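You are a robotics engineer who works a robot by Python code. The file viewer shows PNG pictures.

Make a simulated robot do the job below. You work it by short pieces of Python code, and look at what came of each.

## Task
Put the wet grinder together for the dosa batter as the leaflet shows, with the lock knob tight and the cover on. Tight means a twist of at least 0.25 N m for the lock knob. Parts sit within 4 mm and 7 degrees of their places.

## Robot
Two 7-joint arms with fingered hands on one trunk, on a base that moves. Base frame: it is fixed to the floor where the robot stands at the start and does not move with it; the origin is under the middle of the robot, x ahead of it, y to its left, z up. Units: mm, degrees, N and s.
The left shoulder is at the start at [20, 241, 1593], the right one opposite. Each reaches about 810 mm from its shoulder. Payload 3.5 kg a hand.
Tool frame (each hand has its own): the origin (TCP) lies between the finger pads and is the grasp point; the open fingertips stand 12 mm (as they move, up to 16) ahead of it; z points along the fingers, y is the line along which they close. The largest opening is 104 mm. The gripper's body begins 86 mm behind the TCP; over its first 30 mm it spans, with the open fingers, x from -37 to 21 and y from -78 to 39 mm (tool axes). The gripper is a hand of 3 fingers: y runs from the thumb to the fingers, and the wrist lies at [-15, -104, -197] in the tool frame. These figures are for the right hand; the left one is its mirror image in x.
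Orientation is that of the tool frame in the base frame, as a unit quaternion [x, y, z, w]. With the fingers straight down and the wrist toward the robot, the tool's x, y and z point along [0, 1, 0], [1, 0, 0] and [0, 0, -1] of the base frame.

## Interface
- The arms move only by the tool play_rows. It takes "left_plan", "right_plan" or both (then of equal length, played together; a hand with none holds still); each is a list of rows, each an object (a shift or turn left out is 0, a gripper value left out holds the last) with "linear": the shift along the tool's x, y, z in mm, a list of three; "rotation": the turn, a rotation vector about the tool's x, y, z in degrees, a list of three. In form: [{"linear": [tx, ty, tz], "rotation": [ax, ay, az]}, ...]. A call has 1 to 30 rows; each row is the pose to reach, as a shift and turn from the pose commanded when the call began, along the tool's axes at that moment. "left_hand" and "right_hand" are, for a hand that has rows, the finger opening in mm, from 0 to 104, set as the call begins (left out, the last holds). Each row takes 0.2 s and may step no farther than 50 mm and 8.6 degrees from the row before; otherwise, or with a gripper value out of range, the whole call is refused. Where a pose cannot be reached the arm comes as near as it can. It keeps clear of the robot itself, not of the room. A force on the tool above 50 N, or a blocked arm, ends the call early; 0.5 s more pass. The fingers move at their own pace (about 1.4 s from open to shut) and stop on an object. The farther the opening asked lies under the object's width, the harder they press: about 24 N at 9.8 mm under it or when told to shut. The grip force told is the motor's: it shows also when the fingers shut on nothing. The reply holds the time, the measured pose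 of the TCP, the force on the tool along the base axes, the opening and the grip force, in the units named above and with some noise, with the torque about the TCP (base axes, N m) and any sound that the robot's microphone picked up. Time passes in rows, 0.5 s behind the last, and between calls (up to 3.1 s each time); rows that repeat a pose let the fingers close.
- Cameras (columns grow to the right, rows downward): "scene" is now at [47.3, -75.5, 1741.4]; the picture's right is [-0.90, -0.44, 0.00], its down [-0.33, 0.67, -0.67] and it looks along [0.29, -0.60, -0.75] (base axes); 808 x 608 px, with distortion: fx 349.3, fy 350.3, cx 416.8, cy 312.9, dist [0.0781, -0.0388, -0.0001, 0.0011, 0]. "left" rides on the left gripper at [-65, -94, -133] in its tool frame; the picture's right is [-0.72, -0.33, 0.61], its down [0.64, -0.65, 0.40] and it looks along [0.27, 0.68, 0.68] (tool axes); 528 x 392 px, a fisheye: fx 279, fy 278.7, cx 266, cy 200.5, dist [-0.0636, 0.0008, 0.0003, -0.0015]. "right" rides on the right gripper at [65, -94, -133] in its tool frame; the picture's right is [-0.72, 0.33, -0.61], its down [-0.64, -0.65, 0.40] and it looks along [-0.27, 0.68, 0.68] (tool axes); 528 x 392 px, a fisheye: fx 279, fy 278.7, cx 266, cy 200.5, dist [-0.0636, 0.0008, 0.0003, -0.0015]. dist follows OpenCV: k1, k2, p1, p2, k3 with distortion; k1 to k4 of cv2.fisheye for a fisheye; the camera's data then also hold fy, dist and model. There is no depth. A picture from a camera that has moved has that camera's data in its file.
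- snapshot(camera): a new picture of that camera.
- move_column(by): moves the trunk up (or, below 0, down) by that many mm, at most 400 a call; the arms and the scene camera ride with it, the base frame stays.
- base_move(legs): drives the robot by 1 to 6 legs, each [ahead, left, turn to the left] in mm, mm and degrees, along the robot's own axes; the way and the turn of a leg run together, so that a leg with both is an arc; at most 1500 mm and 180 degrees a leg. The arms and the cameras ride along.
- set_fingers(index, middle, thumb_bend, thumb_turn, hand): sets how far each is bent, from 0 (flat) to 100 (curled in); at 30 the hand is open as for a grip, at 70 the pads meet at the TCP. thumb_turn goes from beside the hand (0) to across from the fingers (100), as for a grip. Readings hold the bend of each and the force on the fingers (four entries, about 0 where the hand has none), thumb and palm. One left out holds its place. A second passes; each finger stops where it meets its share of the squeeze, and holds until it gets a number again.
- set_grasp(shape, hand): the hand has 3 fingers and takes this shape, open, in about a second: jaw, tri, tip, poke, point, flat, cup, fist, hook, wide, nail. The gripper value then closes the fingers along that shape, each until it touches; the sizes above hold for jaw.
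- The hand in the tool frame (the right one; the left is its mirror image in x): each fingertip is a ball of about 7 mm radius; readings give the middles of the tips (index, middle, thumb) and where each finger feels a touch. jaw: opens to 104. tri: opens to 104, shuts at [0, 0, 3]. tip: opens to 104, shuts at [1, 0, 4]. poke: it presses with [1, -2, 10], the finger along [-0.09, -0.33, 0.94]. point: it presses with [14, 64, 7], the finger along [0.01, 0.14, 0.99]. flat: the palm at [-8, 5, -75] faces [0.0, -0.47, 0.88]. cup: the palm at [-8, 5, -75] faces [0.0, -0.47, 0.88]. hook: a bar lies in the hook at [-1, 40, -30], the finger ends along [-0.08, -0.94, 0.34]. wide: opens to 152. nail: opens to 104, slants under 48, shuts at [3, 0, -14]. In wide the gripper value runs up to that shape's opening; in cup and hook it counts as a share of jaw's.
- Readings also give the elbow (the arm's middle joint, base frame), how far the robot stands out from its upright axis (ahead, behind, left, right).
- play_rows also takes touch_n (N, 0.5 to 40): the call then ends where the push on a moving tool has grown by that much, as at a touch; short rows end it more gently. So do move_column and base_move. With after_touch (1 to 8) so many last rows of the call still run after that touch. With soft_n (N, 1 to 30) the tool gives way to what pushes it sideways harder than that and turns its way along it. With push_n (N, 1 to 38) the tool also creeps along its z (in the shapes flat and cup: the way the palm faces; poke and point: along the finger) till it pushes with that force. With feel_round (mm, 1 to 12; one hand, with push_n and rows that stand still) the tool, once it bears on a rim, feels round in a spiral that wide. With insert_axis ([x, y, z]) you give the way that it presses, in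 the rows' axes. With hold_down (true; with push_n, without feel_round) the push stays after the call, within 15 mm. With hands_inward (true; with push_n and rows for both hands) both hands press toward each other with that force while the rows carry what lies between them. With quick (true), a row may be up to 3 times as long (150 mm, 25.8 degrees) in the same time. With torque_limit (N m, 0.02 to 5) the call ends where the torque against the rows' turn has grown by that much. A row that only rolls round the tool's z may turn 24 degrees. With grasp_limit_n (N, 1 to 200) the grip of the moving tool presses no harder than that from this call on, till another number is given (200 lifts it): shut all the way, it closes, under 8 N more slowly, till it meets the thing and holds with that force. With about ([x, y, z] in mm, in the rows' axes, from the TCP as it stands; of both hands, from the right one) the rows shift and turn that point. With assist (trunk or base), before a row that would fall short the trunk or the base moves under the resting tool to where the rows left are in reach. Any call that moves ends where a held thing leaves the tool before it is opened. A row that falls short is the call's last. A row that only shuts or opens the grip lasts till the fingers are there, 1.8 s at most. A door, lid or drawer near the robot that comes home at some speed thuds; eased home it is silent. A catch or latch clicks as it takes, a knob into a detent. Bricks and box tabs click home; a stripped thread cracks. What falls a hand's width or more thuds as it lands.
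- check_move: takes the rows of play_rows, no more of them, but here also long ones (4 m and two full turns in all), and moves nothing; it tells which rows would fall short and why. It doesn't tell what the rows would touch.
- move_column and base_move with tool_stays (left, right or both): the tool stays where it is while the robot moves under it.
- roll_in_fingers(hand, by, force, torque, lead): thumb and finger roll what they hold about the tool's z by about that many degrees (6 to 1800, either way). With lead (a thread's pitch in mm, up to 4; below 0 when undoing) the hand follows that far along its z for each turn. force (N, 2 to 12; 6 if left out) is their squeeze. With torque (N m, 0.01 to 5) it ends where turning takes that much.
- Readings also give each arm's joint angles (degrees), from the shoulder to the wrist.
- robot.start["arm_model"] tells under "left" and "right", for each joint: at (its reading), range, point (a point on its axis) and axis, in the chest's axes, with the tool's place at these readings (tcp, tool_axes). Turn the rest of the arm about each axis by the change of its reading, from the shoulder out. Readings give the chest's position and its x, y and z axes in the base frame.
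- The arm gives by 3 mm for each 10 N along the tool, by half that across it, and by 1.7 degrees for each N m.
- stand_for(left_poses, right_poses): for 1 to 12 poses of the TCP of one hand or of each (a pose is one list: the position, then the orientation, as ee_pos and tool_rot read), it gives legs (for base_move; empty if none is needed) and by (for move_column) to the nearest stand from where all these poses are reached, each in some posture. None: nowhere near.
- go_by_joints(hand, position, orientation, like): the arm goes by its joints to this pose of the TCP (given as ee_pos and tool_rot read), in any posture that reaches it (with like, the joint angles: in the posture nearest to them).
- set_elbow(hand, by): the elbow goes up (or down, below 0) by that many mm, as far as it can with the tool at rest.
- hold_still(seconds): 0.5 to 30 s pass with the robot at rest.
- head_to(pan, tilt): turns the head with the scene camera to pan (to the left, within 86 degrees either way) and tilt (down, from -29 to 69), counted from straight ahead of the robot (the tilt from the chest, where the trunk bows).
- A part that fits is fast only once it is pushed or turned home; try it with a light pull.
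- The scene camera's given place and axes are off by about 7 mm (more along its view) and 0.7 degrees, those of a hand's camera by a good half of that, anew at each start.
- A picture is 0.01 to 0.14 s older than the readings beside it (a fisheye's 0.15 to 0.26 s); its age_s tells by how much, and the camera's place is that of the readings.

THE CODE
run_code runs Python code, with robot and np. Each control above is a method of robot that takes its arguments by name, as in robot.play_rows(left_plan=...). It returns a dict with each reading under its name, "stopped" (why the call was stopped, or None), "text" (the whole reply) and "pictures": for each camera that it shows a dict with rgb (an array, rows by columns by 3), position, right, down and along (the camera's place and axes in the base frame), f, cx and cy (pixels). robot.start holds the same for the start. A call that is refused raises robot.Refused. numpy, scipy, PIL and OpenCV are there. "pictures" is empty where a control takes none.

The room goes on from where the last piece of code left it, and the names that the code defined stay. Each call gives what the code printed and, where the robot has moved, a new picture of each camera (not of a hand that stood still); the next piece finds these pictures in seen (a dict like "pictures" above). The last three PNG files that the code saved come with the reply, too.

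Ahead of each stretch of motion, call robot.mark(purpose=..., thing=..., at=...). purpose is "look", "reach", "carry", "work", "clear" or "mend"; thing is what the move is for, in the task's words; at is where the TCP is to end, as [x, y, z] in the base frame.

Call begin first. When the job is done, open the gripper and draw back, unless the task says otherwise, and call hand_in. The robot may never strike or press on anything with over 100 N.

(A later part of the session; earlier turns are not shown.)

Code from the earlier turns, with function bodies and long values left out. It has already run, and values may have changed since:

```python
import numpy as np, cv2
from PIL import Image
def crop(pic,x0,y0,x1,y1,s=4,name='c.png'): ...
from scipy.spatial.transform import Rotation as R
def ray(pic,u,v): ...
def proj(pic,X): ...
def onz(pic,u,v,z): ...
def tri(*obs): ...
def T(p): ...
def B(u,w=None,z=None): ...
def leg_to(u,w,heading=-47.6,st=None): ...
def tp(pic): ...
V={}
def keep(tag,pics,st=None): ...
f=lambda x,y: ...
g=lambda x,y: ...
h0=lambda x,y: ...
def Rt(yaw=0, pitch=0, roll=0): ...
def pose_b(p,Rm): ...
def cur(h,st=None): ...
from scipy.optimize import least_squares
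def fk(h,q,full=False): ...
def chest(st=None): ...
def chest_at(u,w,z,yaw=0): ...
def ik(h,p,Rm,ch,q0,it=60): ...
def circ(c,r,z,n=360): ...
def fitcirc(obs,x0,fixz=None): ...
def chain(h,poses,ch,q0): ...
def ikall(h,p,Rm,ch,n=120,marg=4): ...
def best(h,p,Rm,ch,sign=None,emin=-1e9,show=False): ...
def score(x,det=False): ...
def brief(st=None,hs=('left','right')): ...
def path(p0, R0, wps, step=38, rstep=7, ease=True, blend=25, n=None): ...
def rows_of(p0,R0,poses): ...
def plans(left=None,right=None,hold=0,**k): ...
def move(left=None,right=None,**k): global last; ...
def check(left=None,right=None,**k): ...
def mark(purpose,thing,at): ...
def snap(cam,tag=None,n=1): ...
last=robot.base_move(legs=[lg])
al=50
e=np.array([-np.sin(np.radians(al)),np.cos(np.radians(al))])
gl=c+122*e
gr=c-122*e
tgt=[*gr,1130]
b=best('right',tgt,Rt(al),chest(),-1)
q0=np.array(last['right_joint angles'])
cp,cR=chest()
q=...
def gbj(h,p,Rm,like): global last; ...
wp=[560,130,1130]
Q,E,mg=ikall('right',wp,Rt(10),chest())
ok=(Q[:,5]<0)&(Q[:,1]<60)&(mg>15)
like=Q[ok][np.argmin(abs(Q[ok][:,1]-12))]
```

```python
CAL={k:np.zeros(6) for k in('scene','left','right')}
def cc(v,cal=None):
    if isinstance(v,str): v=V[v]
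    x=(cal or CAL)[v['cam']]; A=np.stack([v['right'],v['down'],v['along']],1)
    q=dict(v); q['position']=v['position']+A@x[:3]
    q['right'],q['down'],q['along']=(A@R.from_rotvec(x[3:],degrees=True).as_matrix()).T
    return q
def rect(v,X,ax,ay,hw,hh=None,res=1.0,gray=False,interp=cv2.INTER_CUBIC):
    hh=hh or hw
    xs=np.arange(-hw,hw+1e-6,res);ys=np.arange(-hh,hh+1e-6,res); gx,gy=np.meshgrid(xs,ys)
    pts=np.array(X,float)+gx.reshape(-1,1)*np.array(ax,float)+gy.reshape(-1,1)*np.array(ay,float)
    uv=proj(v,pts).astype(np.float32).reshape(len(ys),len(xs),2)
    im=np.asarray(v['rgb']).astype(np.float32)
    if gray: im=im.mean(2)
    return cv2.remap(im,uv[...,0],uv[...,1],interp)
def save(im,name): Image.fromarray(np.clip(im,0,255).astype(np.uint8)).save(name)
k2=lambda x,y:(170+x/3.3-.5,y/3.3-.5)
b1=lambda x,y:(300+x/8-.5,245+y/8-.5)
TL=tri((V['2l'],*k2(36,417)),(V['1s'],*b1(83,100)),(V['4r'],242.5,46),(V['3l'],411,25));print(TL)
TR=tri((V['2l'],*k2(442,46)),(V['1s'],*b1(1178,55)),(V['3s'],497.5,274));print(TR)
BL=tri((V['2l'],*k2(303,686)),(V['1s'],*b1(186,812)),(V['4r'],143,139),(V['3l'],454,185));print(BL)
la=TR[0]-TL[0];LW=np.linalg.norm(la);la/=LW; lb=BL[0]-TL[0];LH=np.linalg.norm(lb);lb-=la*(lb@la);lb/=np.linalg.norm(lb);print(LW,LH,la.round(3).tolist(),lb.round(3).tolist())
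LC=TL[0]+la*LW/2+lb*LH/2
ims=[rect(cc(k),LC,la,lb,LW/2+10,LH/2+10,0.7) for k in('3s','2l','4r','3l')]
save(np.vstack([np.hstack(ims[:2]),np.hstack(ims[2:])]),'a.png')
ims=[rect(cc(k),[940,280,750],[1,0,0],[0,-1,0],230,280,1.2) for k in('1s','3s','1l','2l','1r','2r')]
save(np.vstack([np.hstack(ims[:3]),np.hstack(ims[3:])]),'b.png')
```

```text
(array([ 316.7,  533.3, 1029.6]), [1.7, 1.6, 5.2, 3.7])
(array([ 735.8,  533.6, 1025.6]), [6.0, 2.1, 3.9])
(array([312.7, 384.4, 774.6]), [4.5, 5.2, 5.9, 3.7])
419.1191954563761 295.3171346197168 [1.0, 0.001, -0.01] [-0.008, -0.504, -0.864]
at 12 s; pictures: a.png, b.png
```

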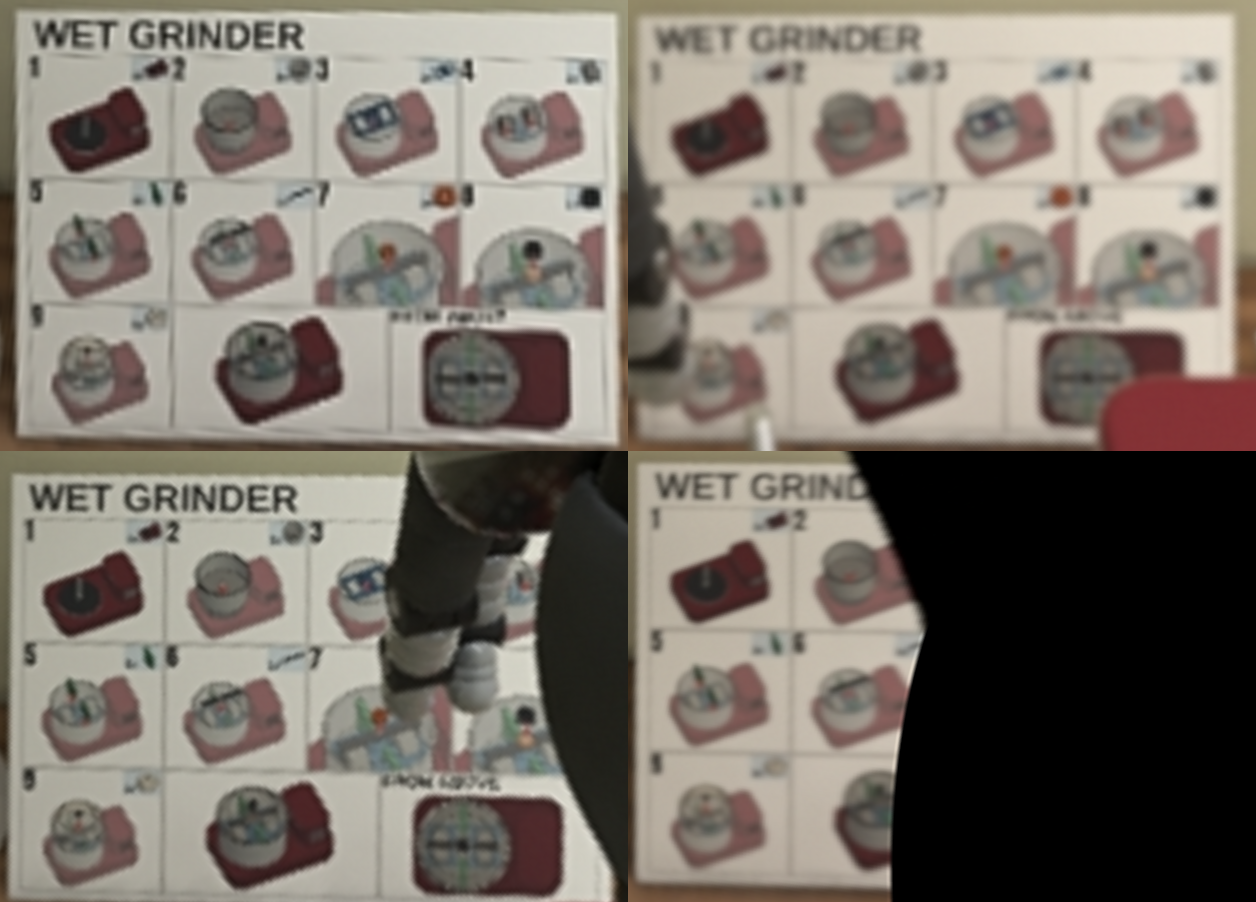

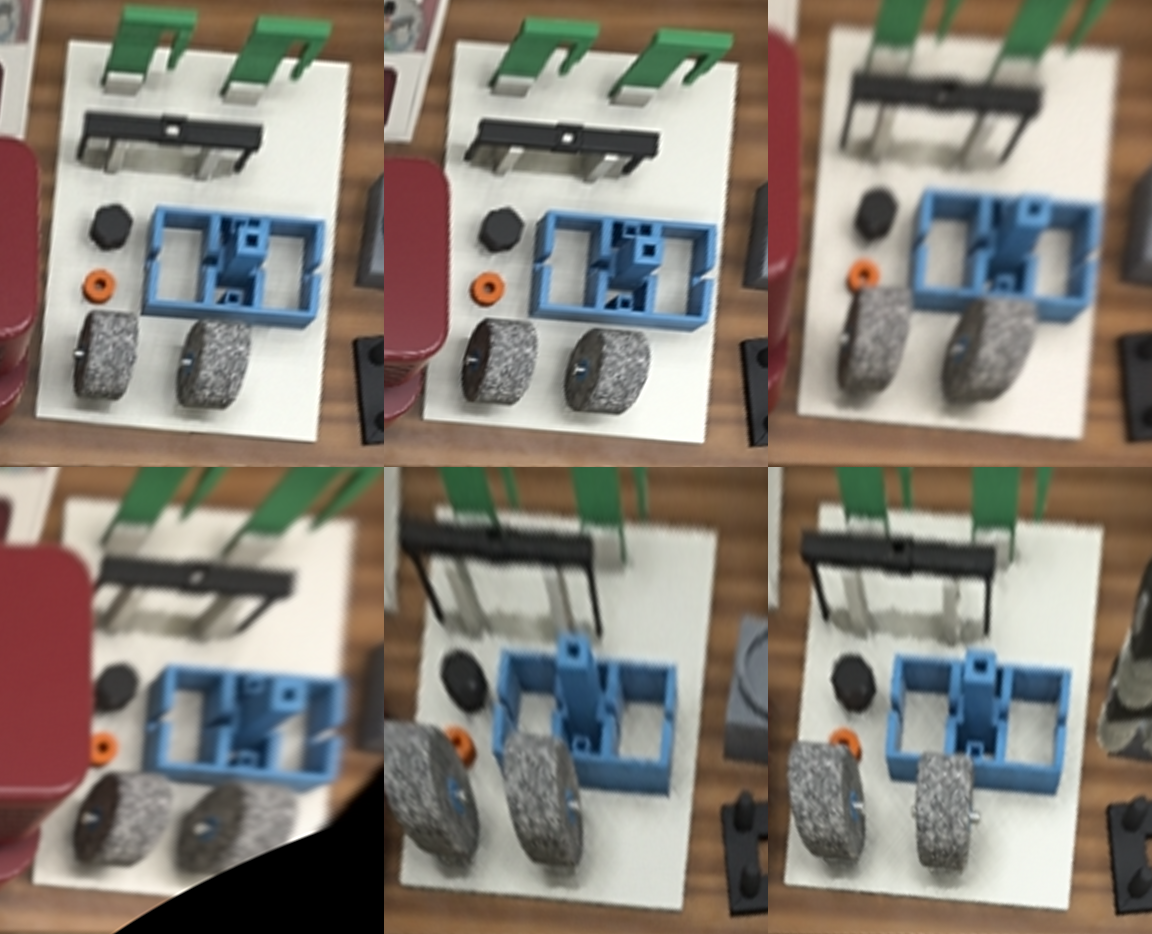

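```python
FE=[]
def addf(X,ax,ay,hw,ref='3s',name=''):
    X=np.array(X,float); FE.append(dict(X=X,ax=np.array(ax,float),ay=np.array(ay,float),hw=hw,ref=ref,uv=proj(cc(ref),X)[0],obs={},name=name))
for i in np.linspace(-185,185,6):
    for j in (-125,-62,5,70,120): addf(LC+la*i+lb*j,la,lb,32,name='leaf')
ex,ey=[1,0,0],[0,-1,0]
for p in [(792.8,512.1),(1130.1,484.8),(1089,31),(752.2,60.9)]: addf([*p,750],ex,ey,18,name='sheet')
s3=V['3s']
addf(onz(s3,538.8,415.5,758),ex,ey,20,name='washer')
addf(onz(s3,307.5,445,803),ex,ey,18,name='tube')
addf(onz(s3,311.5,351.5,835),ex,ey,20,name='lidknob')
addf(onz(s3,597.5,396.5,835),ex,ey,18,name='tower')
addf(onz(s3,226,528,750),ex,ey,25,name='tablecorner')
addf(onz(s3,743,450,754),ex,ey,22,name='mixwasher')
def match(f,k,sr=18,thr=0.86):
    v=cc(k); uv=proj(v,f['X'])[0]; H,W=v['rgb'].shape[:2]
    d=f['X']-v['position']
    if not(8<uv[0]<W-8 and 8<uv[1]<H-8) or d@v['along']<0.3*np.linalg.norm(d): return None
    r=cc(f['ref']); o,dd=ray(r,*f['uv']); n=np.cross(f['ax'],f['ay']); Xr=o+dd*((f['X']-o)@n)/(dd@n)
    t=cv2.GaussianBlur(rect(r,Xr,f['ax'],f['ay'],f['hw']+4),(0,0),1.2)[4:-4,4:-4]; s=cv2.GaussianBlur(rect(v,Xr,f['ax'],f['ay'],f['hw']+sr),(0,0),1.2)
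    m=cv2.matchTemplate(s,t,cv2.TM_CCOEFF_NORMED); y,x=np.unravel_index(m.argmax(),m.shape)
    if m.max()<thr or min(x,y)==0 or max(x,y)==2*sr: return None
    dx=0.5*(m[y,x-1]-m[y,x+1])/(m[y,x-1]-2*m[y,x]+m[y,x+1]);dy=0.5*(m[y-1,x]-m[y+1,x])/(m[y-1,x]-2*m[y,x]+m[y+1,x])
    return proj(v,Xr+(x+dx-sr)*f['ax']+(y+dy-sr)*f['ay'])[0]
def rematch(views,sr=18):
    for f in FE:
        f['obs'][f['ref']]=f['uv']
        for k in views:
            if k==f['ref']: continue
            m=match(f,k,sr)
            if m is not None: f['obs'][k]=m
            else: f['obs'].pop(k,None)
EXTRA=[]
def ba():
    fs=[f for f in FE if len(f['obs'])>=2]; ks=sorted({k for f in fs for k in f['obs']})
    idx={k:[i for i,f in enumerate(fs) if k in f['obs']] for k in ks}; ob={k:np.array([fs[i]['obs'][k] for i in idx[k]]) for k in ks}
    sig=np.array([[4,4,6,.5,.5,.5],[2.5,2.5,3.5,.3,.3,.3],[2.5,2.5,3.5,.3,.3,.3]]).ravel()
    def res(x,det=False):
        cal=dict(zip(('scene','left','right'),x[:18].reshape(3,6)));X=x[18:].reshape(-1,3)
        r={k:proj(cc(k,cal),X[idx[k]])-ob[k] for k in ks}
        if det: return r
        return np.concatenate([v.ravel()/0.25 for v in r.values()]+[x[:18]/sig]+[e(cal) for e in EXTRA])
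    x0=np.r_[CAL['scene'],CAL['left'],CAL['right'],np.concatenate([f['X'] for f in fs])]
    s=least_squares(res,x0,loss='soft_l1',f_scale=1.5,max_nfev=25,x_scale='jac')
    for k,v in zip(('scene','left','right'),s.x[:18].reshape(3,6)): CAL[k]=v
    for f,X in zip(fs,s.x[18:].reshape(-1,3)): f['X']=X
    sd=np.sqrt(np.diag(np.linalg.inv(s.jac.T@s.jac)))[:18].reshape(3,6)
    print({k:(len(v),round(float(np.sqrt((v**2).mean())),2)) for k,v in res(s.x,True).items()})
    for k,d in zip(CAL,sd): print(k,CAL[k].round(2).tolist(),'+-',d.round(2).tolist())
views=['0s','1s','3s','0r','1r','2r','4r','0l','1l','2l','3l']
rematch(views);ba();rematch(views,8);ba()
for f in FE:
    if f['name']!='leaf': print(f['name'],f['X'],list(f['obs']))
```

```text
{'0l': (1, 2.99), '0r': (3, 1.41), '0s': (31, 0.32), '1l': (21, 0.29), '1r': (2, 0.52), '1s': (39, 0.12), '2l': (28, 0.22), '2r': (4, 0.23), '3l': (12, 0.09), '3s': (39, 0.16), '4r': (19, 0.08)}
scene [-1.35, -2.47, 8.67, -0.02, -0.29, 0.27] +- [1.47, 1.98, 2.35, 0.05, 0.06, 0.04]
left [1.87, -3.46, 4.17, -0.14, -0.14, 0.01] +- [1.89, 1.48, 2.09, 0.09, 0.06, 0.08]
right [3.89, -5.02, 10.18, 0.35, 0.24, -0.2] +- [2.17, 1.92, 2.24, 0.16, 0.15, 0.05]
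{'0r': (1, 0.57), '0s': (30, 0.08), '1l': (21, 0.28), '1r': (6, 0.35), '1s': (39, 0.16), '2l': (28, 0.21), '2r': (8, 0.65), '3l': (12, 0.07), '3s': (39, 0.1), '4r': (20, 0.15)}
scene [-1.47, -1.4, 8.19, -0.01, -0.28, 0.3] +- [1.34, 1.78, 2.2, 0.05, 0.06, 0.04]
left [1.15, -3.21, 3.62, -0.16, -0.08, 0.12] +- [1.71, 1.33, 1.94, 0.1, 0.06, 0.07]
right [2.84, -3.48, 8.4, 0.41, 0.32, -0.19] +- [1.86, 1.57, 2.06, 0.12, 0.14, 0.04]
sheet [775.7 498.5 770.2] ['3s', '0s', '1s', '1l', '2l', '2r']
sheet [1102.8  470.2  769.8] ['3s', '1s', '1l', '2l', '1r', '2r', '4r']
sheet [1064.6   31.5  766.2] ['3s', '1s', '1l', '1r', '2r']
sheet [736.7  61.9 765.4] ['3s', '1s', '0r', '1l', '2l', '1r', '2r']
washer [813.6 208.6 773.2] ['3s', '1s']
tube [177.1 171.8 806.6] ['3s', '1s', '3l']
lidknob [169.5 440.5 835. ] ['3s']
tower [963.6 223.3 836. ] ['3s', '1s']
tablecorner [ -9.2  17.5 748.8] ['3s', '1s', '1l', '3l']
mixwasher [1304.1   74.9  775.4] ['3s', '1s', '1r']
at 12 s; pictures: none, as the robot has not moved
```

```python
def tool_from_cam(v):
    # noise-free tool pose from the hand camera's nominal pose
    h=v['cam']; A=np.stack([v['right'],v['down'],v['along']],1); Rm=A@CAMR[h].T
    return v['position']-Rm@CAMP[h],Rm
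CAMR={};CAMP={}
for h in('left','right'):
    Rs=[];Ps=[]
    for k,v in V.items():
        if v['cam']==h:
            p,Rm=cur(h,v['st']);Rs.append(Rm.T@np.stack([v['right'],v['down'],v['along']],1));Ps.append(Rm.T@(v['position']-p))
    CAMR[h]=R.from_matrix(np.array(Rs)).mean().as_matrix();CAMP[h]=np.mean(Ps,0);print(h,np.round(Ps,1).tolist(),CAMR[h].round(4).tolist())
def show(v,box=None,s=3,pts=(),lines=(),name='a.png',ret=False,gain=1):
    if isinstance(v,str): v=cc(v)
    H,W=v['rgb'].shape[:2]; x0,y0,x1,y1=[int(b) for b in (box or (0,0,W,H))]
    im=np.array(Image.fromarray(np.asarray(v['rgb']).astype(np.uint8)).crop((x0,y0,x1,y1)).resize((int((x1-x0)*s),int((y1-y0)*s)),Image.BICUBIC))
    if gain!=1: im=(255*(im/255.)**(1/gain)).astype(np.uint8)
    tr=lambda X:((proj(v,X)-[x0,y0]+.5)*s-.5)
    cols=[(255,0,0),(0,255,0),(255,255,0),(0,255,255),(255,0,255),(255,128,0)]
    for i,Ln in enumerate(lines):
        cv2.polylines(im,[np.round(tr(Ln)*16).astype(np.int32)],False,cols[i%6],1,cv2.LINE_AA,4)
    for i,X in enumerate(pts):
        for q in tr(X): cv2.drawMarker(im,tuple(int(round(a)) for a in q),cols[i%6],cv2.MARKER_CROSS,9,1)
    if ret: return im
    save(im,name)
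def ball(v,X,r=7):
    d=X-v['position'];d/=np.linalg.norm(d);a=np.cross(d,[0.3,0.2,1]);a/=np.linalg.norm(a);b=np.cross(d,a);t=np.linspace(0,2*np.pi,40)[:,None]
    return X+r*(a*np.cos(t)+b*np.sin(t))
def tips(h,st): p,Rm=cur(h,st); return np.array(st[h+'_fingertips'])@Rm.T+p
ims=[]
for k,box in(('4r',(180,160,340,380)),('2l',(190,160,350,380)),('3l',(190,160,350,380))):
    row=[]
    for v in (V[k],cc(k)):
        row.append(show(v,box,2.5,lines=[ball(v,X) for X in tips(v['cam'],v['st'])],ret=True))
    ims.append(np.vstack(row))
save(np.hstack(ims),'a.png')
save(np.hstack([show(v,(735,470,808,530),8,lines=[ball(v,X) for X in tips('right',v['st'])],ret=True) for v in(V['3s'],cc('3s'))]),'b.png')
```

```text
left [[-64.4, -93.6, -131.9], [-64.9, -93.8, -133.1], [-64.5, -94.1, -131.9], [-65.1, -95.1, -132.8]] [[-0.7193, 0.6404, 0.2692], [-0.3261, -0.6534, 0.6832], [0.6134, 0.4036, 0.6788]]
right [[65.1, -94.9, -132.2], [65.8, -94.6, -132.5], [65.7, -94.7, -133.3], [65.3, -94.9, -132.2]] [[-0.7199, -0.6402, -0.268], [0.3256, -0.6526, 0.6842], [-0.6129, 0.4053, 0.6783]]
at 12 s; pictures: a.png, b.png
```

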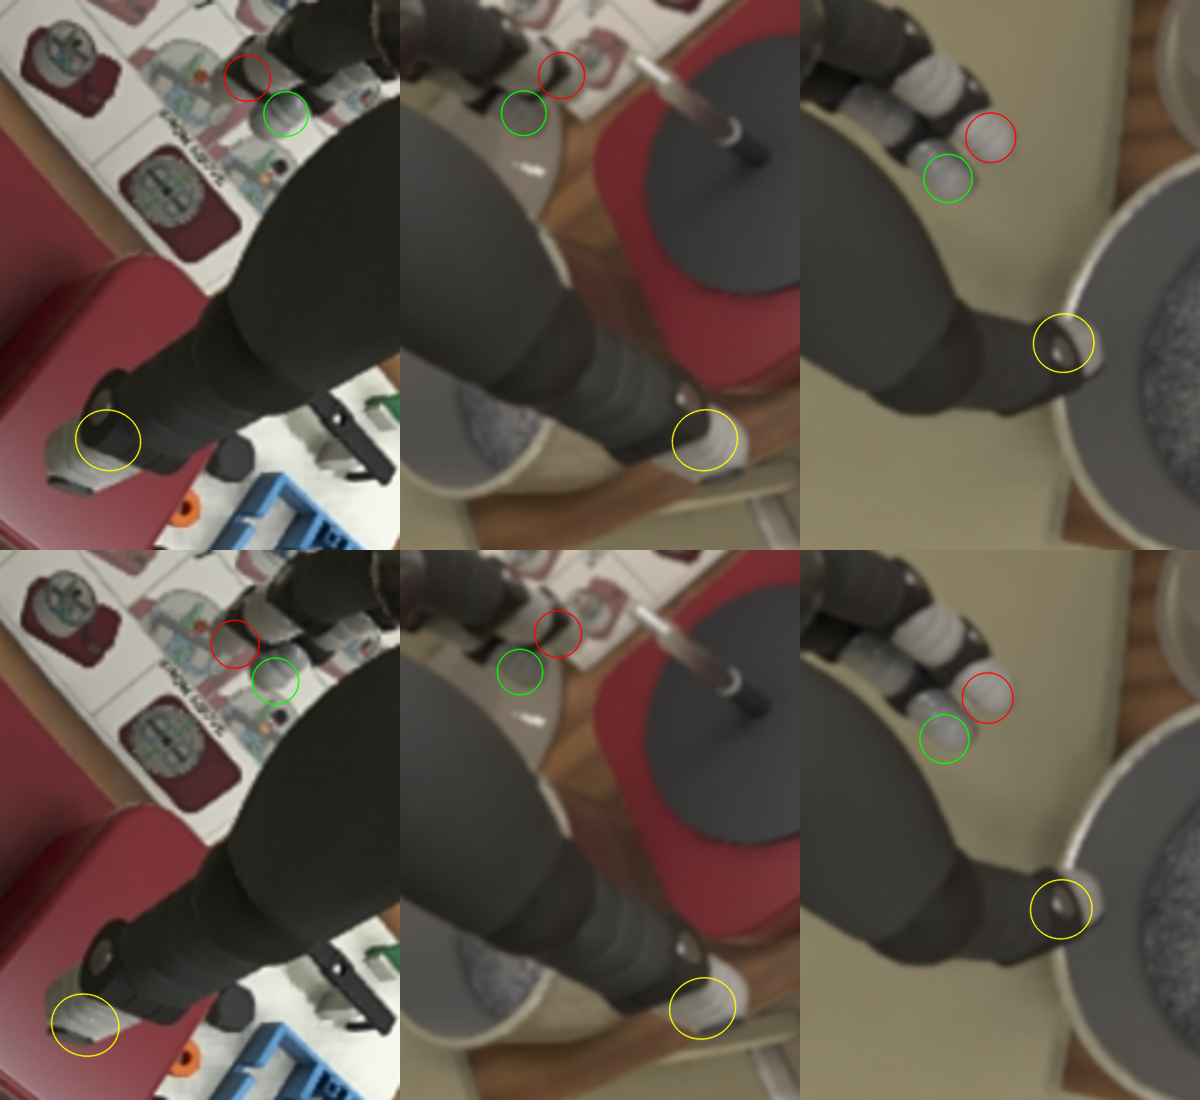

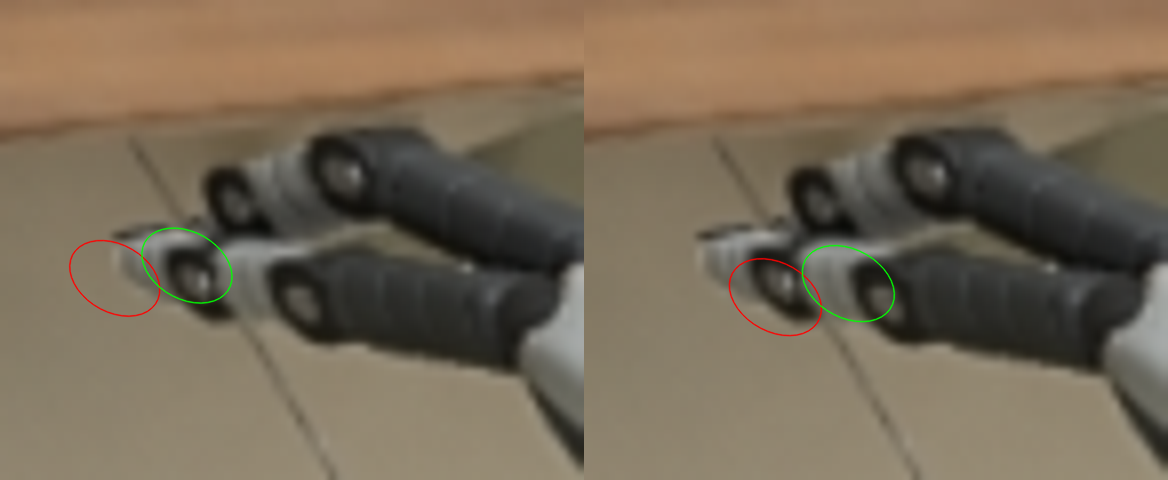

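```python
c=np.array([178.,170.]); gl=c+122*e; gr=c-122*e
Lw=[([*gl,1130],Rt(al))];Rw=[([*gr,1130],Rt(al))]
r=check(left=Lw,right=Rw)
if 'every row is in reach' in r['text']:
    mark('reach','drum',[*gr,1130])
    move(left=Lw,right=Rw,right_hand=50); print(last['stands out'])
    for cam in('scene','left','right'): snap(cam,'5'+cam[0],4)
```

```text
10 rows: every row is in reach
left fingertips at the last pose, as now bent (base frame): [[815.0, -580.0, 1125.0], [814.0, -563.0, 1125.0], [749.0, -576.0, 1126.0]]
right fingertips at the last pose, as now bent (base frame): [[597.0, -577.0, 1127.0], [599.0, -594.0, 1126.0], [481.0, -588.0, 1128.0]]
left p [  84.7  248.1 1128.6] ypr [49.7  0.1 -0.1] F [-0.7  0.5  0.4] Tq [-0.03, -0.02, 0.01] w 49.9 g 0.0 ff [0.0, 0.0, 0.0, 0.0, 0.0, 0.1] elb [ 102. -103. 1351.] q [28.0, 19.0, -24.0, 70.0, -7.0, -75.0, 68.0]
right p [ 271.6   92.2 1130.1] ypr [49.9  0.   0.2] F [0.  0.  0.3] Tq [0.02, -0.02, -0.03] w 49.2 g 0.1 ff [0.0, 0.0, 0.1, 0.1, 0.0, 0.2] elb [ 610.  -89. 1351.] q [34.0, -7.0, -68.0, 71.0, 17.0, -55.0, 19.0]
  | left joints allow a turn about the tool's z of: [110.0, -50.0]
  | right joints allow a turn about the tool's z of: [10.0, -60.0]
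[580.0, 240.0, 409.0, 299.0]
at 15 s; pictures: scene, right, left
```

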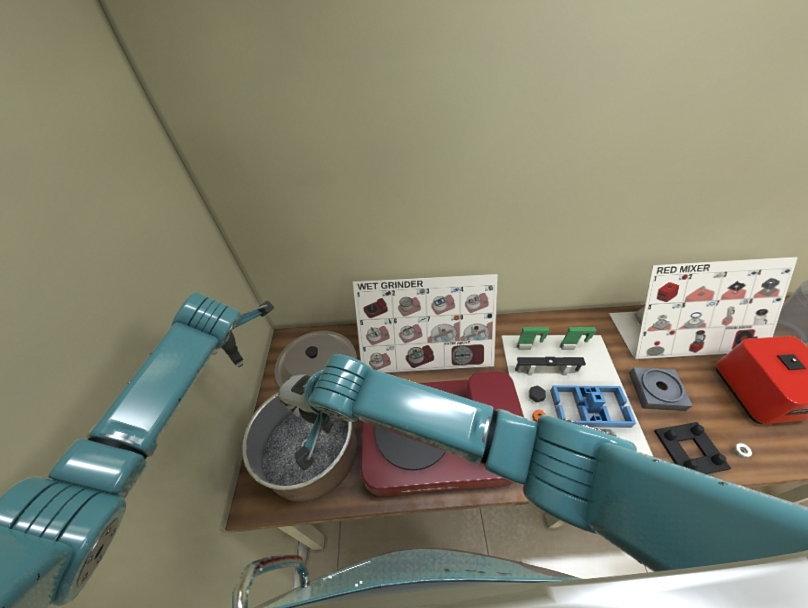

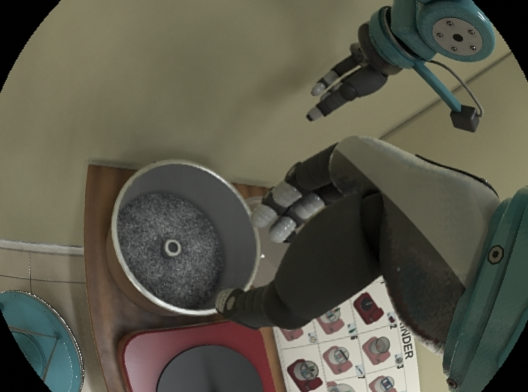

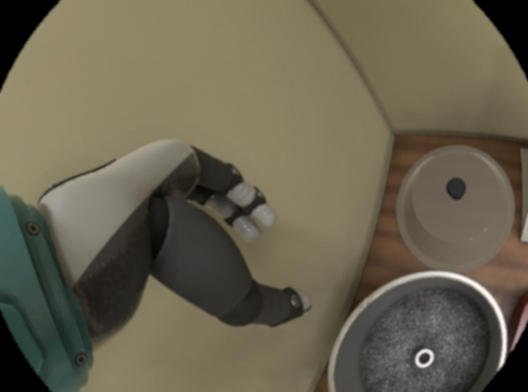

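```python
views+=['5s','5r','5l']
for f in FE:
    if f['name']=='tube': f['ref']='3l'; f['uv']=np.array([384.,305.]); f['obs']={}; f['hw']=16
    if f['name']=='lidknob': f['hw']=22
addf(onz(cc('3l'),323,133,760),ex,ey,25,ref='3l',name='backcorner')
rematch(views,12);ba()
for f in FE:
    if f['name']!='leaf': print(f['name'],f['X'],list(f['obs']))
def radial(v,cen,z,r0,r1,n=72,res=0.5):
    a=np.linspace(0,2*np.pi,n,endpoint=False);rs=np.arange(r0,r1,res)
    pts=np.stack([cen[0]+np.cos(a)[:,None]*rs,cen[1]+np.sin(a)[:,None]*rs,np.full((n,len(rs)),z)],-1)
    uv=proj(v,pts.reshape(-1,3)).astype(np.float32).reshape(n,len(rs),2)
    return cv2.remap(np.asarray(v['rgb']).astype(np.float32),uv[...,0],uv[...,1],cv2.INTER_CUBIC),uv,rs,a
ims=[rect(cc(k),[178,170,900],ex,ey,150,150,0.7) for k in('3s','1s','4r','3l','5l','5r')]
save(np.vstack([np.hstack(ims[:3]),np.hstack(ims[3:])]),'a.png')
```

```text
{'0r': (2, 0.94), '0s': (31, 0.1), '1l': (21, 0.3), '1r': (6, 0.26), '1s': (40, 0.19), '2l': (28, 0.33), '2r': (8, 0.69), '3l': (13, 0.22), '3s': (40, 0.09), '4r': (21, 0.39), '5l': (2, 0.1), '5r': (12, 0.75), '5s': (35, 0.12)}
scene [-2.27, 0.21, 6.25, -0.08, -0.22, 0.38] +- [1.1, 1.55, 1.82, 0.05, 0.04, 0.03]
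left [-0.44, -1.42, 3.81, -0.16, 0.14, 0.3] +- [1.49, 1.1, 1.61, 0.07, 0.06, 0.06]
right [0.55, -1.42, 4.59, 0.28, 0.35, 0.0] +- [1.48, 1.26, 1.63, 0.09, 0.1, 0.03]
sheet [776.1 495.3 768.8] ['3s', '0s', '1s', '1l', '2l', '2r', '5s']
sheet [1104.2  467.5  767.1] ['3s', '1s', '1l', '2l', '1r', '2r', '4r', '5s']
sheet [1064.    27.2  765.7] ['3s', '1s', '1l', '1r', '2r']
sheet [736.2  58.1 765.3] ['3s', '1s', '0r', '1l', '2l', '1r', '2r']
washer [813.3 204.6 772.9] ['3s', '1s']
tube [175.  172.3 805.3] ['3l', '1s', '3s', '5r', '5l']
lidknob [169.5 440.5 835. ] ['3s']
tower [963.  218.8 836.3] ['3s', '1s', '5s']
tablecorner [-10.1  15.7 749.5] ['3s', '1s', '1l', '3l', '0r', '5s', '5r']
mixwasher [1304.4   70.2  774.2] ['3s', '1s', '1r', '5s']
backcorner [ -7.3 611.4 752.7] ['3l', '0s', '1s', '3s', '4r', '5s', '5l']
at 15 s; pictures: a.png
```

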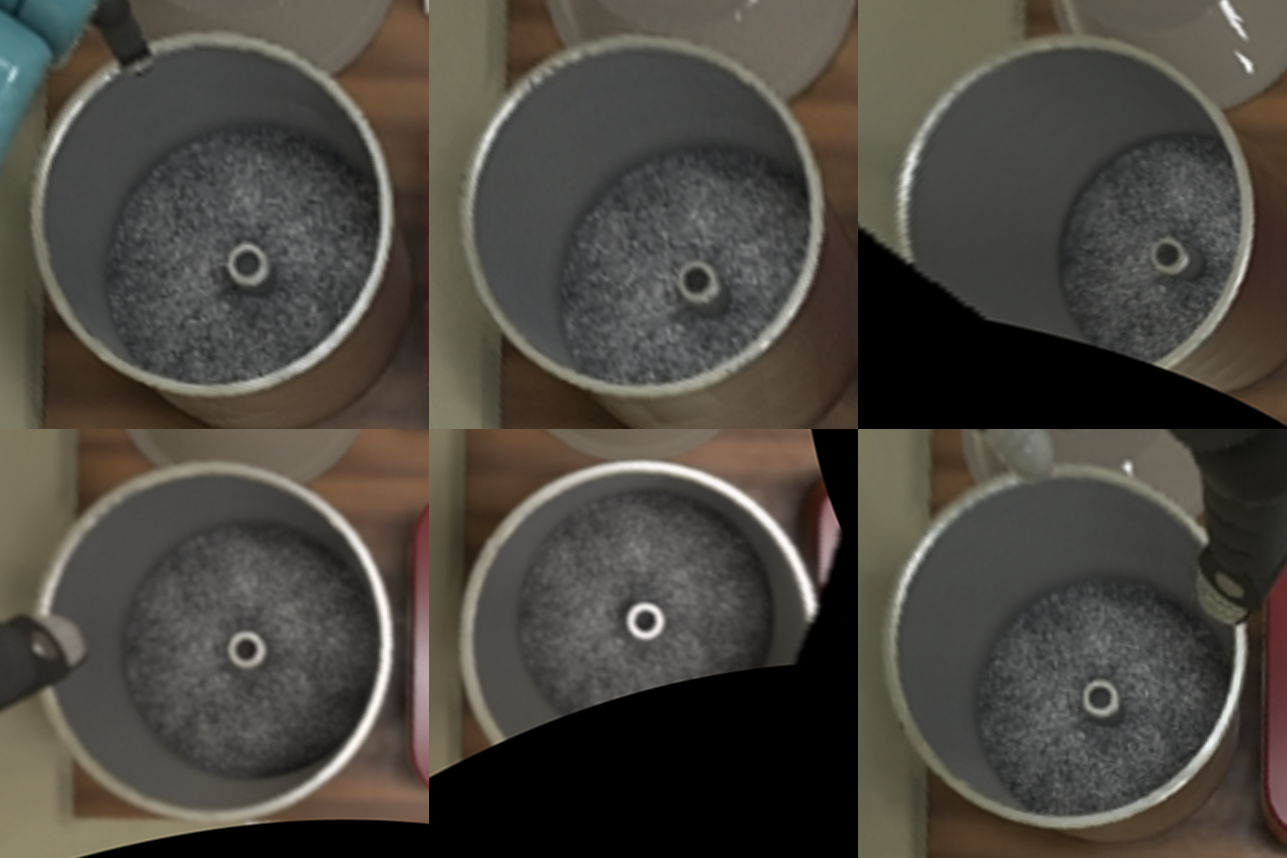

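```python
STAND={}   # stand id -> (dx,dy,dyaw) about the table point (500,200)
def sid(k): return V[k].setdefault('stand',{'0':0,'1':1}.get(k[0] if not k[1].isdigit() else 'x',CURSTAND))
CURSTAND=2
for k in V: sid(k)
def cc(v,cal=None,stand=None):
    if isinstance(v,str): sid(v); v=V[v]
    x=(cal or CAL)[v['cam']]; A=np.stack([v['right'],v['down'],v['along']],1)
    q=dict(v); p=v['position']+A@x[:3]; A=A@R.from_rotvec(x[3:],degrees=True).as_matrix()
    s=(STAND if stand is None else stand).get(v.get('stand'))
    if s is not None:
        Rz=R.from_euler('z',s[2],degrees=True).as_matrix();o=np.array([500,0,0.]); p=Rz@(p-o)+o+[s[0],s[1],0];A=Rz@A
    q['position']=p;q['right'],q['down'],q['along']=A.T
    return q
def ba(free=None):
    fs=[f for f in FE if len(f['obs'])>=2]; ks=sorted({k for f in fs for k in f['obs']})
    idx={k:[i for i,f in enumerate(fs) if k in f['obs']] for k in ks}; ob={k:np.array([fs[i]['obs'][k] for i in idx[k]]) for k in ks}
    sig=np.array([[4,4,6,.5,.5,.5],[2.5,2.5,3.5,.3,.3,.3],[2.5,2.5,3.5,.3,.3,.3]]).ravel()
    ss=sorted({sid(k) for k in ks}-{CURSTAND}); n=18+3*len(ss)
    def res(x,det=False):
        cal=dict(zip(('scene','left','right'),x[:18].reshape(3,6)));st=dict(zip(ss,x[18:n].reshape(-1,3)));X=x[n:].reshape(-1,3)
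        r={k:proj(cc(k,cal,st),X[idx[k]])-ob[k] for k in ks}
        if det: return r
        return np.concatenate([v.ravel()/0.25 for v in r.values()]+[x[:18]/sig,x[18:n]/np.tile([10,10,1],len(ss))]+[e_(cal) for e_ in EXTRA])
    x0=np.concatenate([CAL['scene'],CAL['left'],CAL['right']]+[STAND.get(s_,np.zeros(3)) for s_ in ss]+[f['X'] for f in fs])
    s=least_squares(res,x0,loss='soft_l1',f_scale=1.5,max_nfev=25,x_scale='jac')
    for k,v in zip(('scene','left','right'),s.x[:18].reshape(3,6)): CAL[k]=v
    STAND.clear();STAND.update(zip(ss,s.x[18:n].reshape(-1,3)))
    for f,X in zip(fs,s.x[n:].reshape(-1,3)): f['X']=X
    sd=np.sqrt(np.diag(np.linalg.inv(s.jac.T@s.jac)))[:18].reshape(3,6)
    print({k:(len(v),round(float(np.sqrt((v**2).mean())),2)) for k,v in res(s.x,True).items()})
    for k,d in zip(CAL,sd): print(k,CAL[k].round(2).tolist(),'+-',d.round(2).tolist())
    print({k:v.round(2).tolist() for k,v in STAND.items()})
FE[:]=[f for f in FE if f['name'] not in('tablecorner',)]
ba();rematch(views,8);ba()
for f in FE:
    if f['name']!='leaf': print(f['name'],f['X'],list(f['obs']))
```

```text
{'0r': (1, 1.17), '0s': (31, 0.1), '1l': (20, 0.25), '1r': (6, 0.27), '1s': (39, 0.17), '2l': (28, 0.26), '2r': (8, 0.48), '3l': (12, 0.2), '3s': (39, 0.1), '4r': (21, 0.31), '5l': (2, 0.2), '5r': (11, 0.58), '5s': (34, 0.12)}
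scene [-6.35, 3.27, 6.6, 0.02, -0.02, 0.4] +- [1.45, 2.06, 1.87, 0.08, 0.08, 0.04]
left [-2.16, 1.17, 1.47, -0.01, 0.15, 0.31] +- [1.59, 1.25, 1.63, 0.09, 0.06, 0.07]
right [0.26, -1.32, 1.07, 0.37, 0.34, -0.01] +- [1.48, 1.32, 1.69, 0.09, 0.13, 0.04]
{0: [-1.4, 2.53, -0.12], 1: [-1.42, 0.53, 0.03]}
{'0r': (1, 1.24), '0s': (31, 0.1), '1l': (19, 0.25), '1r': (6, 0.28), '1s': (39, 0.17), '2l': (28, 0.26), '2r': (8, 0.48), '3l': (12, 0.2), '3s': (39, 0.1), '4r': (21, 0.32), '5l': (2, 0.2), '5r': (11, 0.58), '5s': (34, 0.12)}
scene [-6.22, 3.49, 6.64, 0.02, -0.03, 0.4] +- [1.46, 2.08, 1.88, 0.09, 0.08, 0.04]
left [-2.21, 1.21, 1.4, -0.03, 0.15, 0.32] +- [1.6, 1.26, 1.63, 0.09, 0.07, 0.07]
right [0.17, -1.47, 1.05, 0.36, 0.33, -0.01] +- [1.49, 1.34, 1.7, 0.09, 0.13, 0.04]
{0: [-1.3, 2.56, -0.12], 1: [-1.38, 0.56, 0.03]}
sheet [773.9 490.5 773.4] ['3s', '0s', '1s', '2l', '2r', '5s']
sheet [1100.   462.1  772.4] ['3s', '1s', '1l', '2l', '1r', '2r', '4r', '5s']
sheet [1060.7   25.1  768.6] ['3s', '1s', '1l', '1r', '2r']
sheet [733.2  55.8 769.4] ['3s', '1s', '0r', '1l', '2l', '1r', '2r']
washer [809.1 199.8 780.4] ['3s', '1s']
tube [175.4 169.6 808.9] ['3l', '1s', '3s', '5r', '5l']
lidknob [169.5 440.5 835. ] ['3s']
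tower [957.2 213.3 843.9] ['3s', '1s', '5s']
mixwasher [1299.3   66.8  778.8] ['3s', '1s', '1r', '5s']
backcorner [ -3.9 604.6 759.6] ['3l', '0s', '1s', '3s', '4r', '5s', '5l']
at 15 s; pictures: none, as the robot has not moved
```

```python
for k in('5r','4r','2r','3l','2l'):
    print(k,[(f['name'][:2],f['obs'][k].round(0).tolist(),(proj(cc(k),f['X'])[0]-f['obs'][k]).round(1).tolist()) for f in FE if k in f['obs'] and len(f['obs'])>1])
def ridge(k,cen,z,r,w=9,n=72,minc=25):
    v=cc(k); im,uv,rs,a=radial(v,cen,z,r-w,r+w,n); g_=im.mean(2); out=[]
    H,W=v['rgb'].shape[:2]
    for i in range(n):
        if uv[i].min()<3 or uv[i,:,0].max()>W-3 or uv[i,:,1].max()>H-3: continue
        p=g_[i]; j=p.argmax()
        if j<3 or j>len(p)-4: continue
        lo1,lo2=p[:j].min(),p[j:].min()
        if p[j]-max(lo1,lo2)<minc or min(lo1,lo2)<35: continue
        t1=(p[j]+lo1)/2;t2=(p[j]+lo2)/2
        j1=np.where(p[:j]<t1)[0][-1];j2=j+np.where(p[j:]<t2)[0][0]
        x1=j1+(t1-p[j1])/(p[j1+1]-p[j1]);x2=j2-(t2-p[j2])/(p[j2-1]-p[j2]);x=(x1+x2)/2
        out.append((v,np.interp(x,np.arange(len(p)),uv[i,:,0]),np.interp(x,np.arange(len(p)),uv[i,:,1])))
    return out
def fitc(obs,x0,fixr=None):
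    rs=[ray(*o) for o in obs];O=np.array([r[0] for r in rs]);D=np.array([r[1] for r in rs])
    def res(x):
        P_=O+D*((x[3]-O[:,2])/D[:,2])[:,None]; return np.r_[np.linalg.norm(P_[:,:2]-x[:2],axis=1)-x[2],0 if fixr is None else (x[2]-fixr)*100]
    s=least_squares(res,x0,loss='soft_l1',f_scale=0.5); return s.x,round(float(np.median(abs(s.fun))),2),len(obs)
ob={k:ridge(k,[176,169],900,123,minc=12) for k in('3s','1s','0s','4r','3l','5l','5r')}
x,_,_=rr_=fitc(sum(ob.values(),[]),[176,169,123,900]);print(rr_)
for k in ob: print(k,fitc(ob[k],x,x[2]))
```

```text
5r [('le', [370.0, 325.0], [-0.2, 0.6]), ('le', [339.0, 333.0], [-0.1, 0.7]), ('le', [310.0, 339.0], [0.2, 0.7]), ('le', [288.0, 343.0], [0.4, 0.7]), ('le', [404.0, 347.0], [-0.4, 0.1]), ('le', [376.0, 356.0], [-0.3, 0.1]), ('le', [346.0, 363.0], [-0.0, 0.2]), ('le', [317.0, 369.0], [0.1, 0.4]), ('le', [295.0, 372.0], [0.3, 0.4]), ('le', [408.0, 375.0], [-0.4, -0.1]), ('tu', [173.0, 247.0], [1.1, 1.8])]
4r [('le', [240.0, 61.0], [-0.1, 0.2]), ('le', [216.0, 80.0], [0.1, 0.2]), ('le', [192.0, 101.0], [0.2, -0.1]), ('le', [171.0, 122.0], [0.3, -0.0]), ('le', [156.0, 138.0], [0.3, -0.1]), ('le', [263.0, 85.0], [-0.1, 0.1]), ('le', [239.0, 105.0], [-0.0, -0.1]), ('le', [214.0, 126.0], [0.1, -0.1]), ('le', [192.0, 147.0], [0.2, -0.1]), ('le', [175.0, 163.0], [0.3, -0.1]), ('le', [287.0, 112.0], [-0.2, -0.1]), ('le', [262.0, 132.0], [-0.1, -0.3]), ('le', [237.0, 153.0], [-0.0, -0.3]), ('le', [214.0, 173.0], [0.1, -0.2]), ('le', [197.0, 188.0], [0.4, -0.3]), ('le', [237.0, 200.0], [0.1, -0.4]), ('le', [219.0, 214.0], [0.2, -0.4]), ('le', [260.0, 226.0], [-0.0, -0.6]), ('le', [242.0, 240.0], [0.1, -0.7]), ('sh', [355.0, 337.0], [0.2, -1.4]), ('ba', [140.0, 47.0], [0.6, 0.0])]
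2r [('le', [196.0, 12.0], [-0.2, 0.2]), ('le', [214.0, 25.0], [-0.3, 0.3]), ('le', [197.0, 41.0], [-0.3, 0.5]), ('le', [185.0, 54.0], [-0.3, 0.3]), ('sh', [216.0, 66.0], [-0.5, 0.1]), ('sh', [291.0, 141.0], [-0.6, 0.7]), ('sh', [214.0, 243.0], [-0.6, 1.0]), ('sh', [100.0, 123.0], [-0.1, 0.6])]
3l [('le', [428.0, 38.0], [-0.2, 0.1]), ('le', [441.0, 74.0], [-0.1, 0.0]), ('le', [452.0, 112.0], [-0.1, 0.1]), ('le', [459.0, 147.0], [-0.1, 0.1]), ('le', [462.0, 171.0], [-0.1, 0.1]), ('le', [466.0, 31.0], [-0.3, 0.1]), ('le', [479.0, 68.0], [-0.3, 0.0]), ('le', [488.0, 106.0], [-0.4, 0.1]), ('le', [493.0, 141.0], [-0.5, 0.1]), ('le', [495.0, 166.0], [-0.4, 0.1]), ('tu', [384.0, 305.0], [-0.2, -0.0]), ('ba', [323.0, 133.0], [0.1, 0.1])]
2l [('le', [194.0, 127.0], [-0.3, -0.3]), ('le', [211.0, 144.0], [-0.4, 0.3]), ('le', [214.0, 106.0], [-0.1, -0.4]), ('le', [232.0, 124.0], [-0.1, -0.4]), ('le', [251.0, 143.0], [-0.0, -0.1]), ('le', [270.0, 162.0], [0.0, -0.0]), ('le', [283.0, 176.0], [0.1, 0.0]), ('le', [235.0, 84.0], [0.0, -0.5]), ('le', [254.0, 103.0], [0.1, -0.5]), ('le', [273.0, 122.0], [0.2, -0.2]), ('le', [292.0, 141.0], [0.1, 0.2]), ('le', [305.0, 156.0], [0.3, 0.2]), ('le', [258.0, 63.0], [0.1, -0.4]), ('le', [276.0, 82.0], [0.2, -0.2]), ('le', [296.0, 102.0], [0.2, -0.3]), ('le', [314.0, 122.0], [0.1, -0.2]), ('le', [327.0, 137.0], [0.4, -0.1]), ('le', [280.0, 44.0], [0.3, -0.3]), ('le', [299.0, 62.0], [0.3, -0.3]), ('le', [318.0, 82.0], [0.2, -0.4]), ('le', [336.0, 102.0], [0.2, -0.1]), ('le', [302.0, 26.0], [0.3, -0.4]), ('le', [321.0, 44.0], [0.3, -0.4]), ('le', [340.0, 64.0], [0.2, -0.4]), ('le', [357.0, 84.0], [0.2, -0.3]), ('sh', [370.0, 75.0], [0.2, -0.3]), ('sh', [439.0, 25.0], [0.5, -0.0]), ('sh', [484.0, 180.0], [0.3, -0.1])]
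(array([175.5, 168.8, 122.4, 899.6]), 0.59, 396)
3s (array([175.2, 169.7, 122.4, 898.5]), 0.36, 64)
1s (array([174.7, 169.7, 122.4, 897.5]), 0.36, 66)
0s (array([174.7, 170.4, 122.4, 898.6]), 0.4, 67)
4r (array([175.1, 168.3, 122.4, 898.8]), 0.29, 46)
3l (array([176.1, 168.6, 122.4, 900.1]), 0.28, 58)
5l (array([175.8, 169.4, 122.4, 899.7]), 0.13, 36)
5r (array([174.7, 164.9, 122.4, 903.4]), 0.34, 59)
at 15 s; pictures: none, as the robot has not moved
```

```python
for cam in('scene','left','right'):
    o=V['5'+cam[0]]; q=snap(cam,None,4)
    print(cam,o['position'],q['position'],(o['along']-q['along']).round(4).tolist(),q['age_s'],np.abs(o['rgb'].astype(float)-q['rgb']).mean())
    g1=o['rgb'].mean(2).astype(np.float32);g2=q['rgb'].mean(2).astype(np.float32)
    if cam=='right': print(cv2.phaseCorrelate(g1[150:330,90:250],g2[150:330,90:250]))
print(seen['right']['position'],last['clock'])
```

```text
scene [ 438.8 -190.9 1738.6] [ 438.8 -190.9 1738.6] [0.0, 0.0, 0.0] 0.066 0.4380611375282265
left [ 199.3  237.1 1261. ] [ 199.3  237.1 1261. ] [0.0, 0.0, 0.0] 0.192 2.992923495155638
right [ 301.9  -17.8 1263.5] [ 301.9  -17.8 1263.5] [0.0, 0.0, 0.0] 0.246 0.4350069573283859
((-0.009049796189273707, -0.0022552884766611214), 0.999616202712059)
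[ 443.1 -523.9 1263.5] 14.8
at 15 s; pictures: none, as the robot has not moved
```

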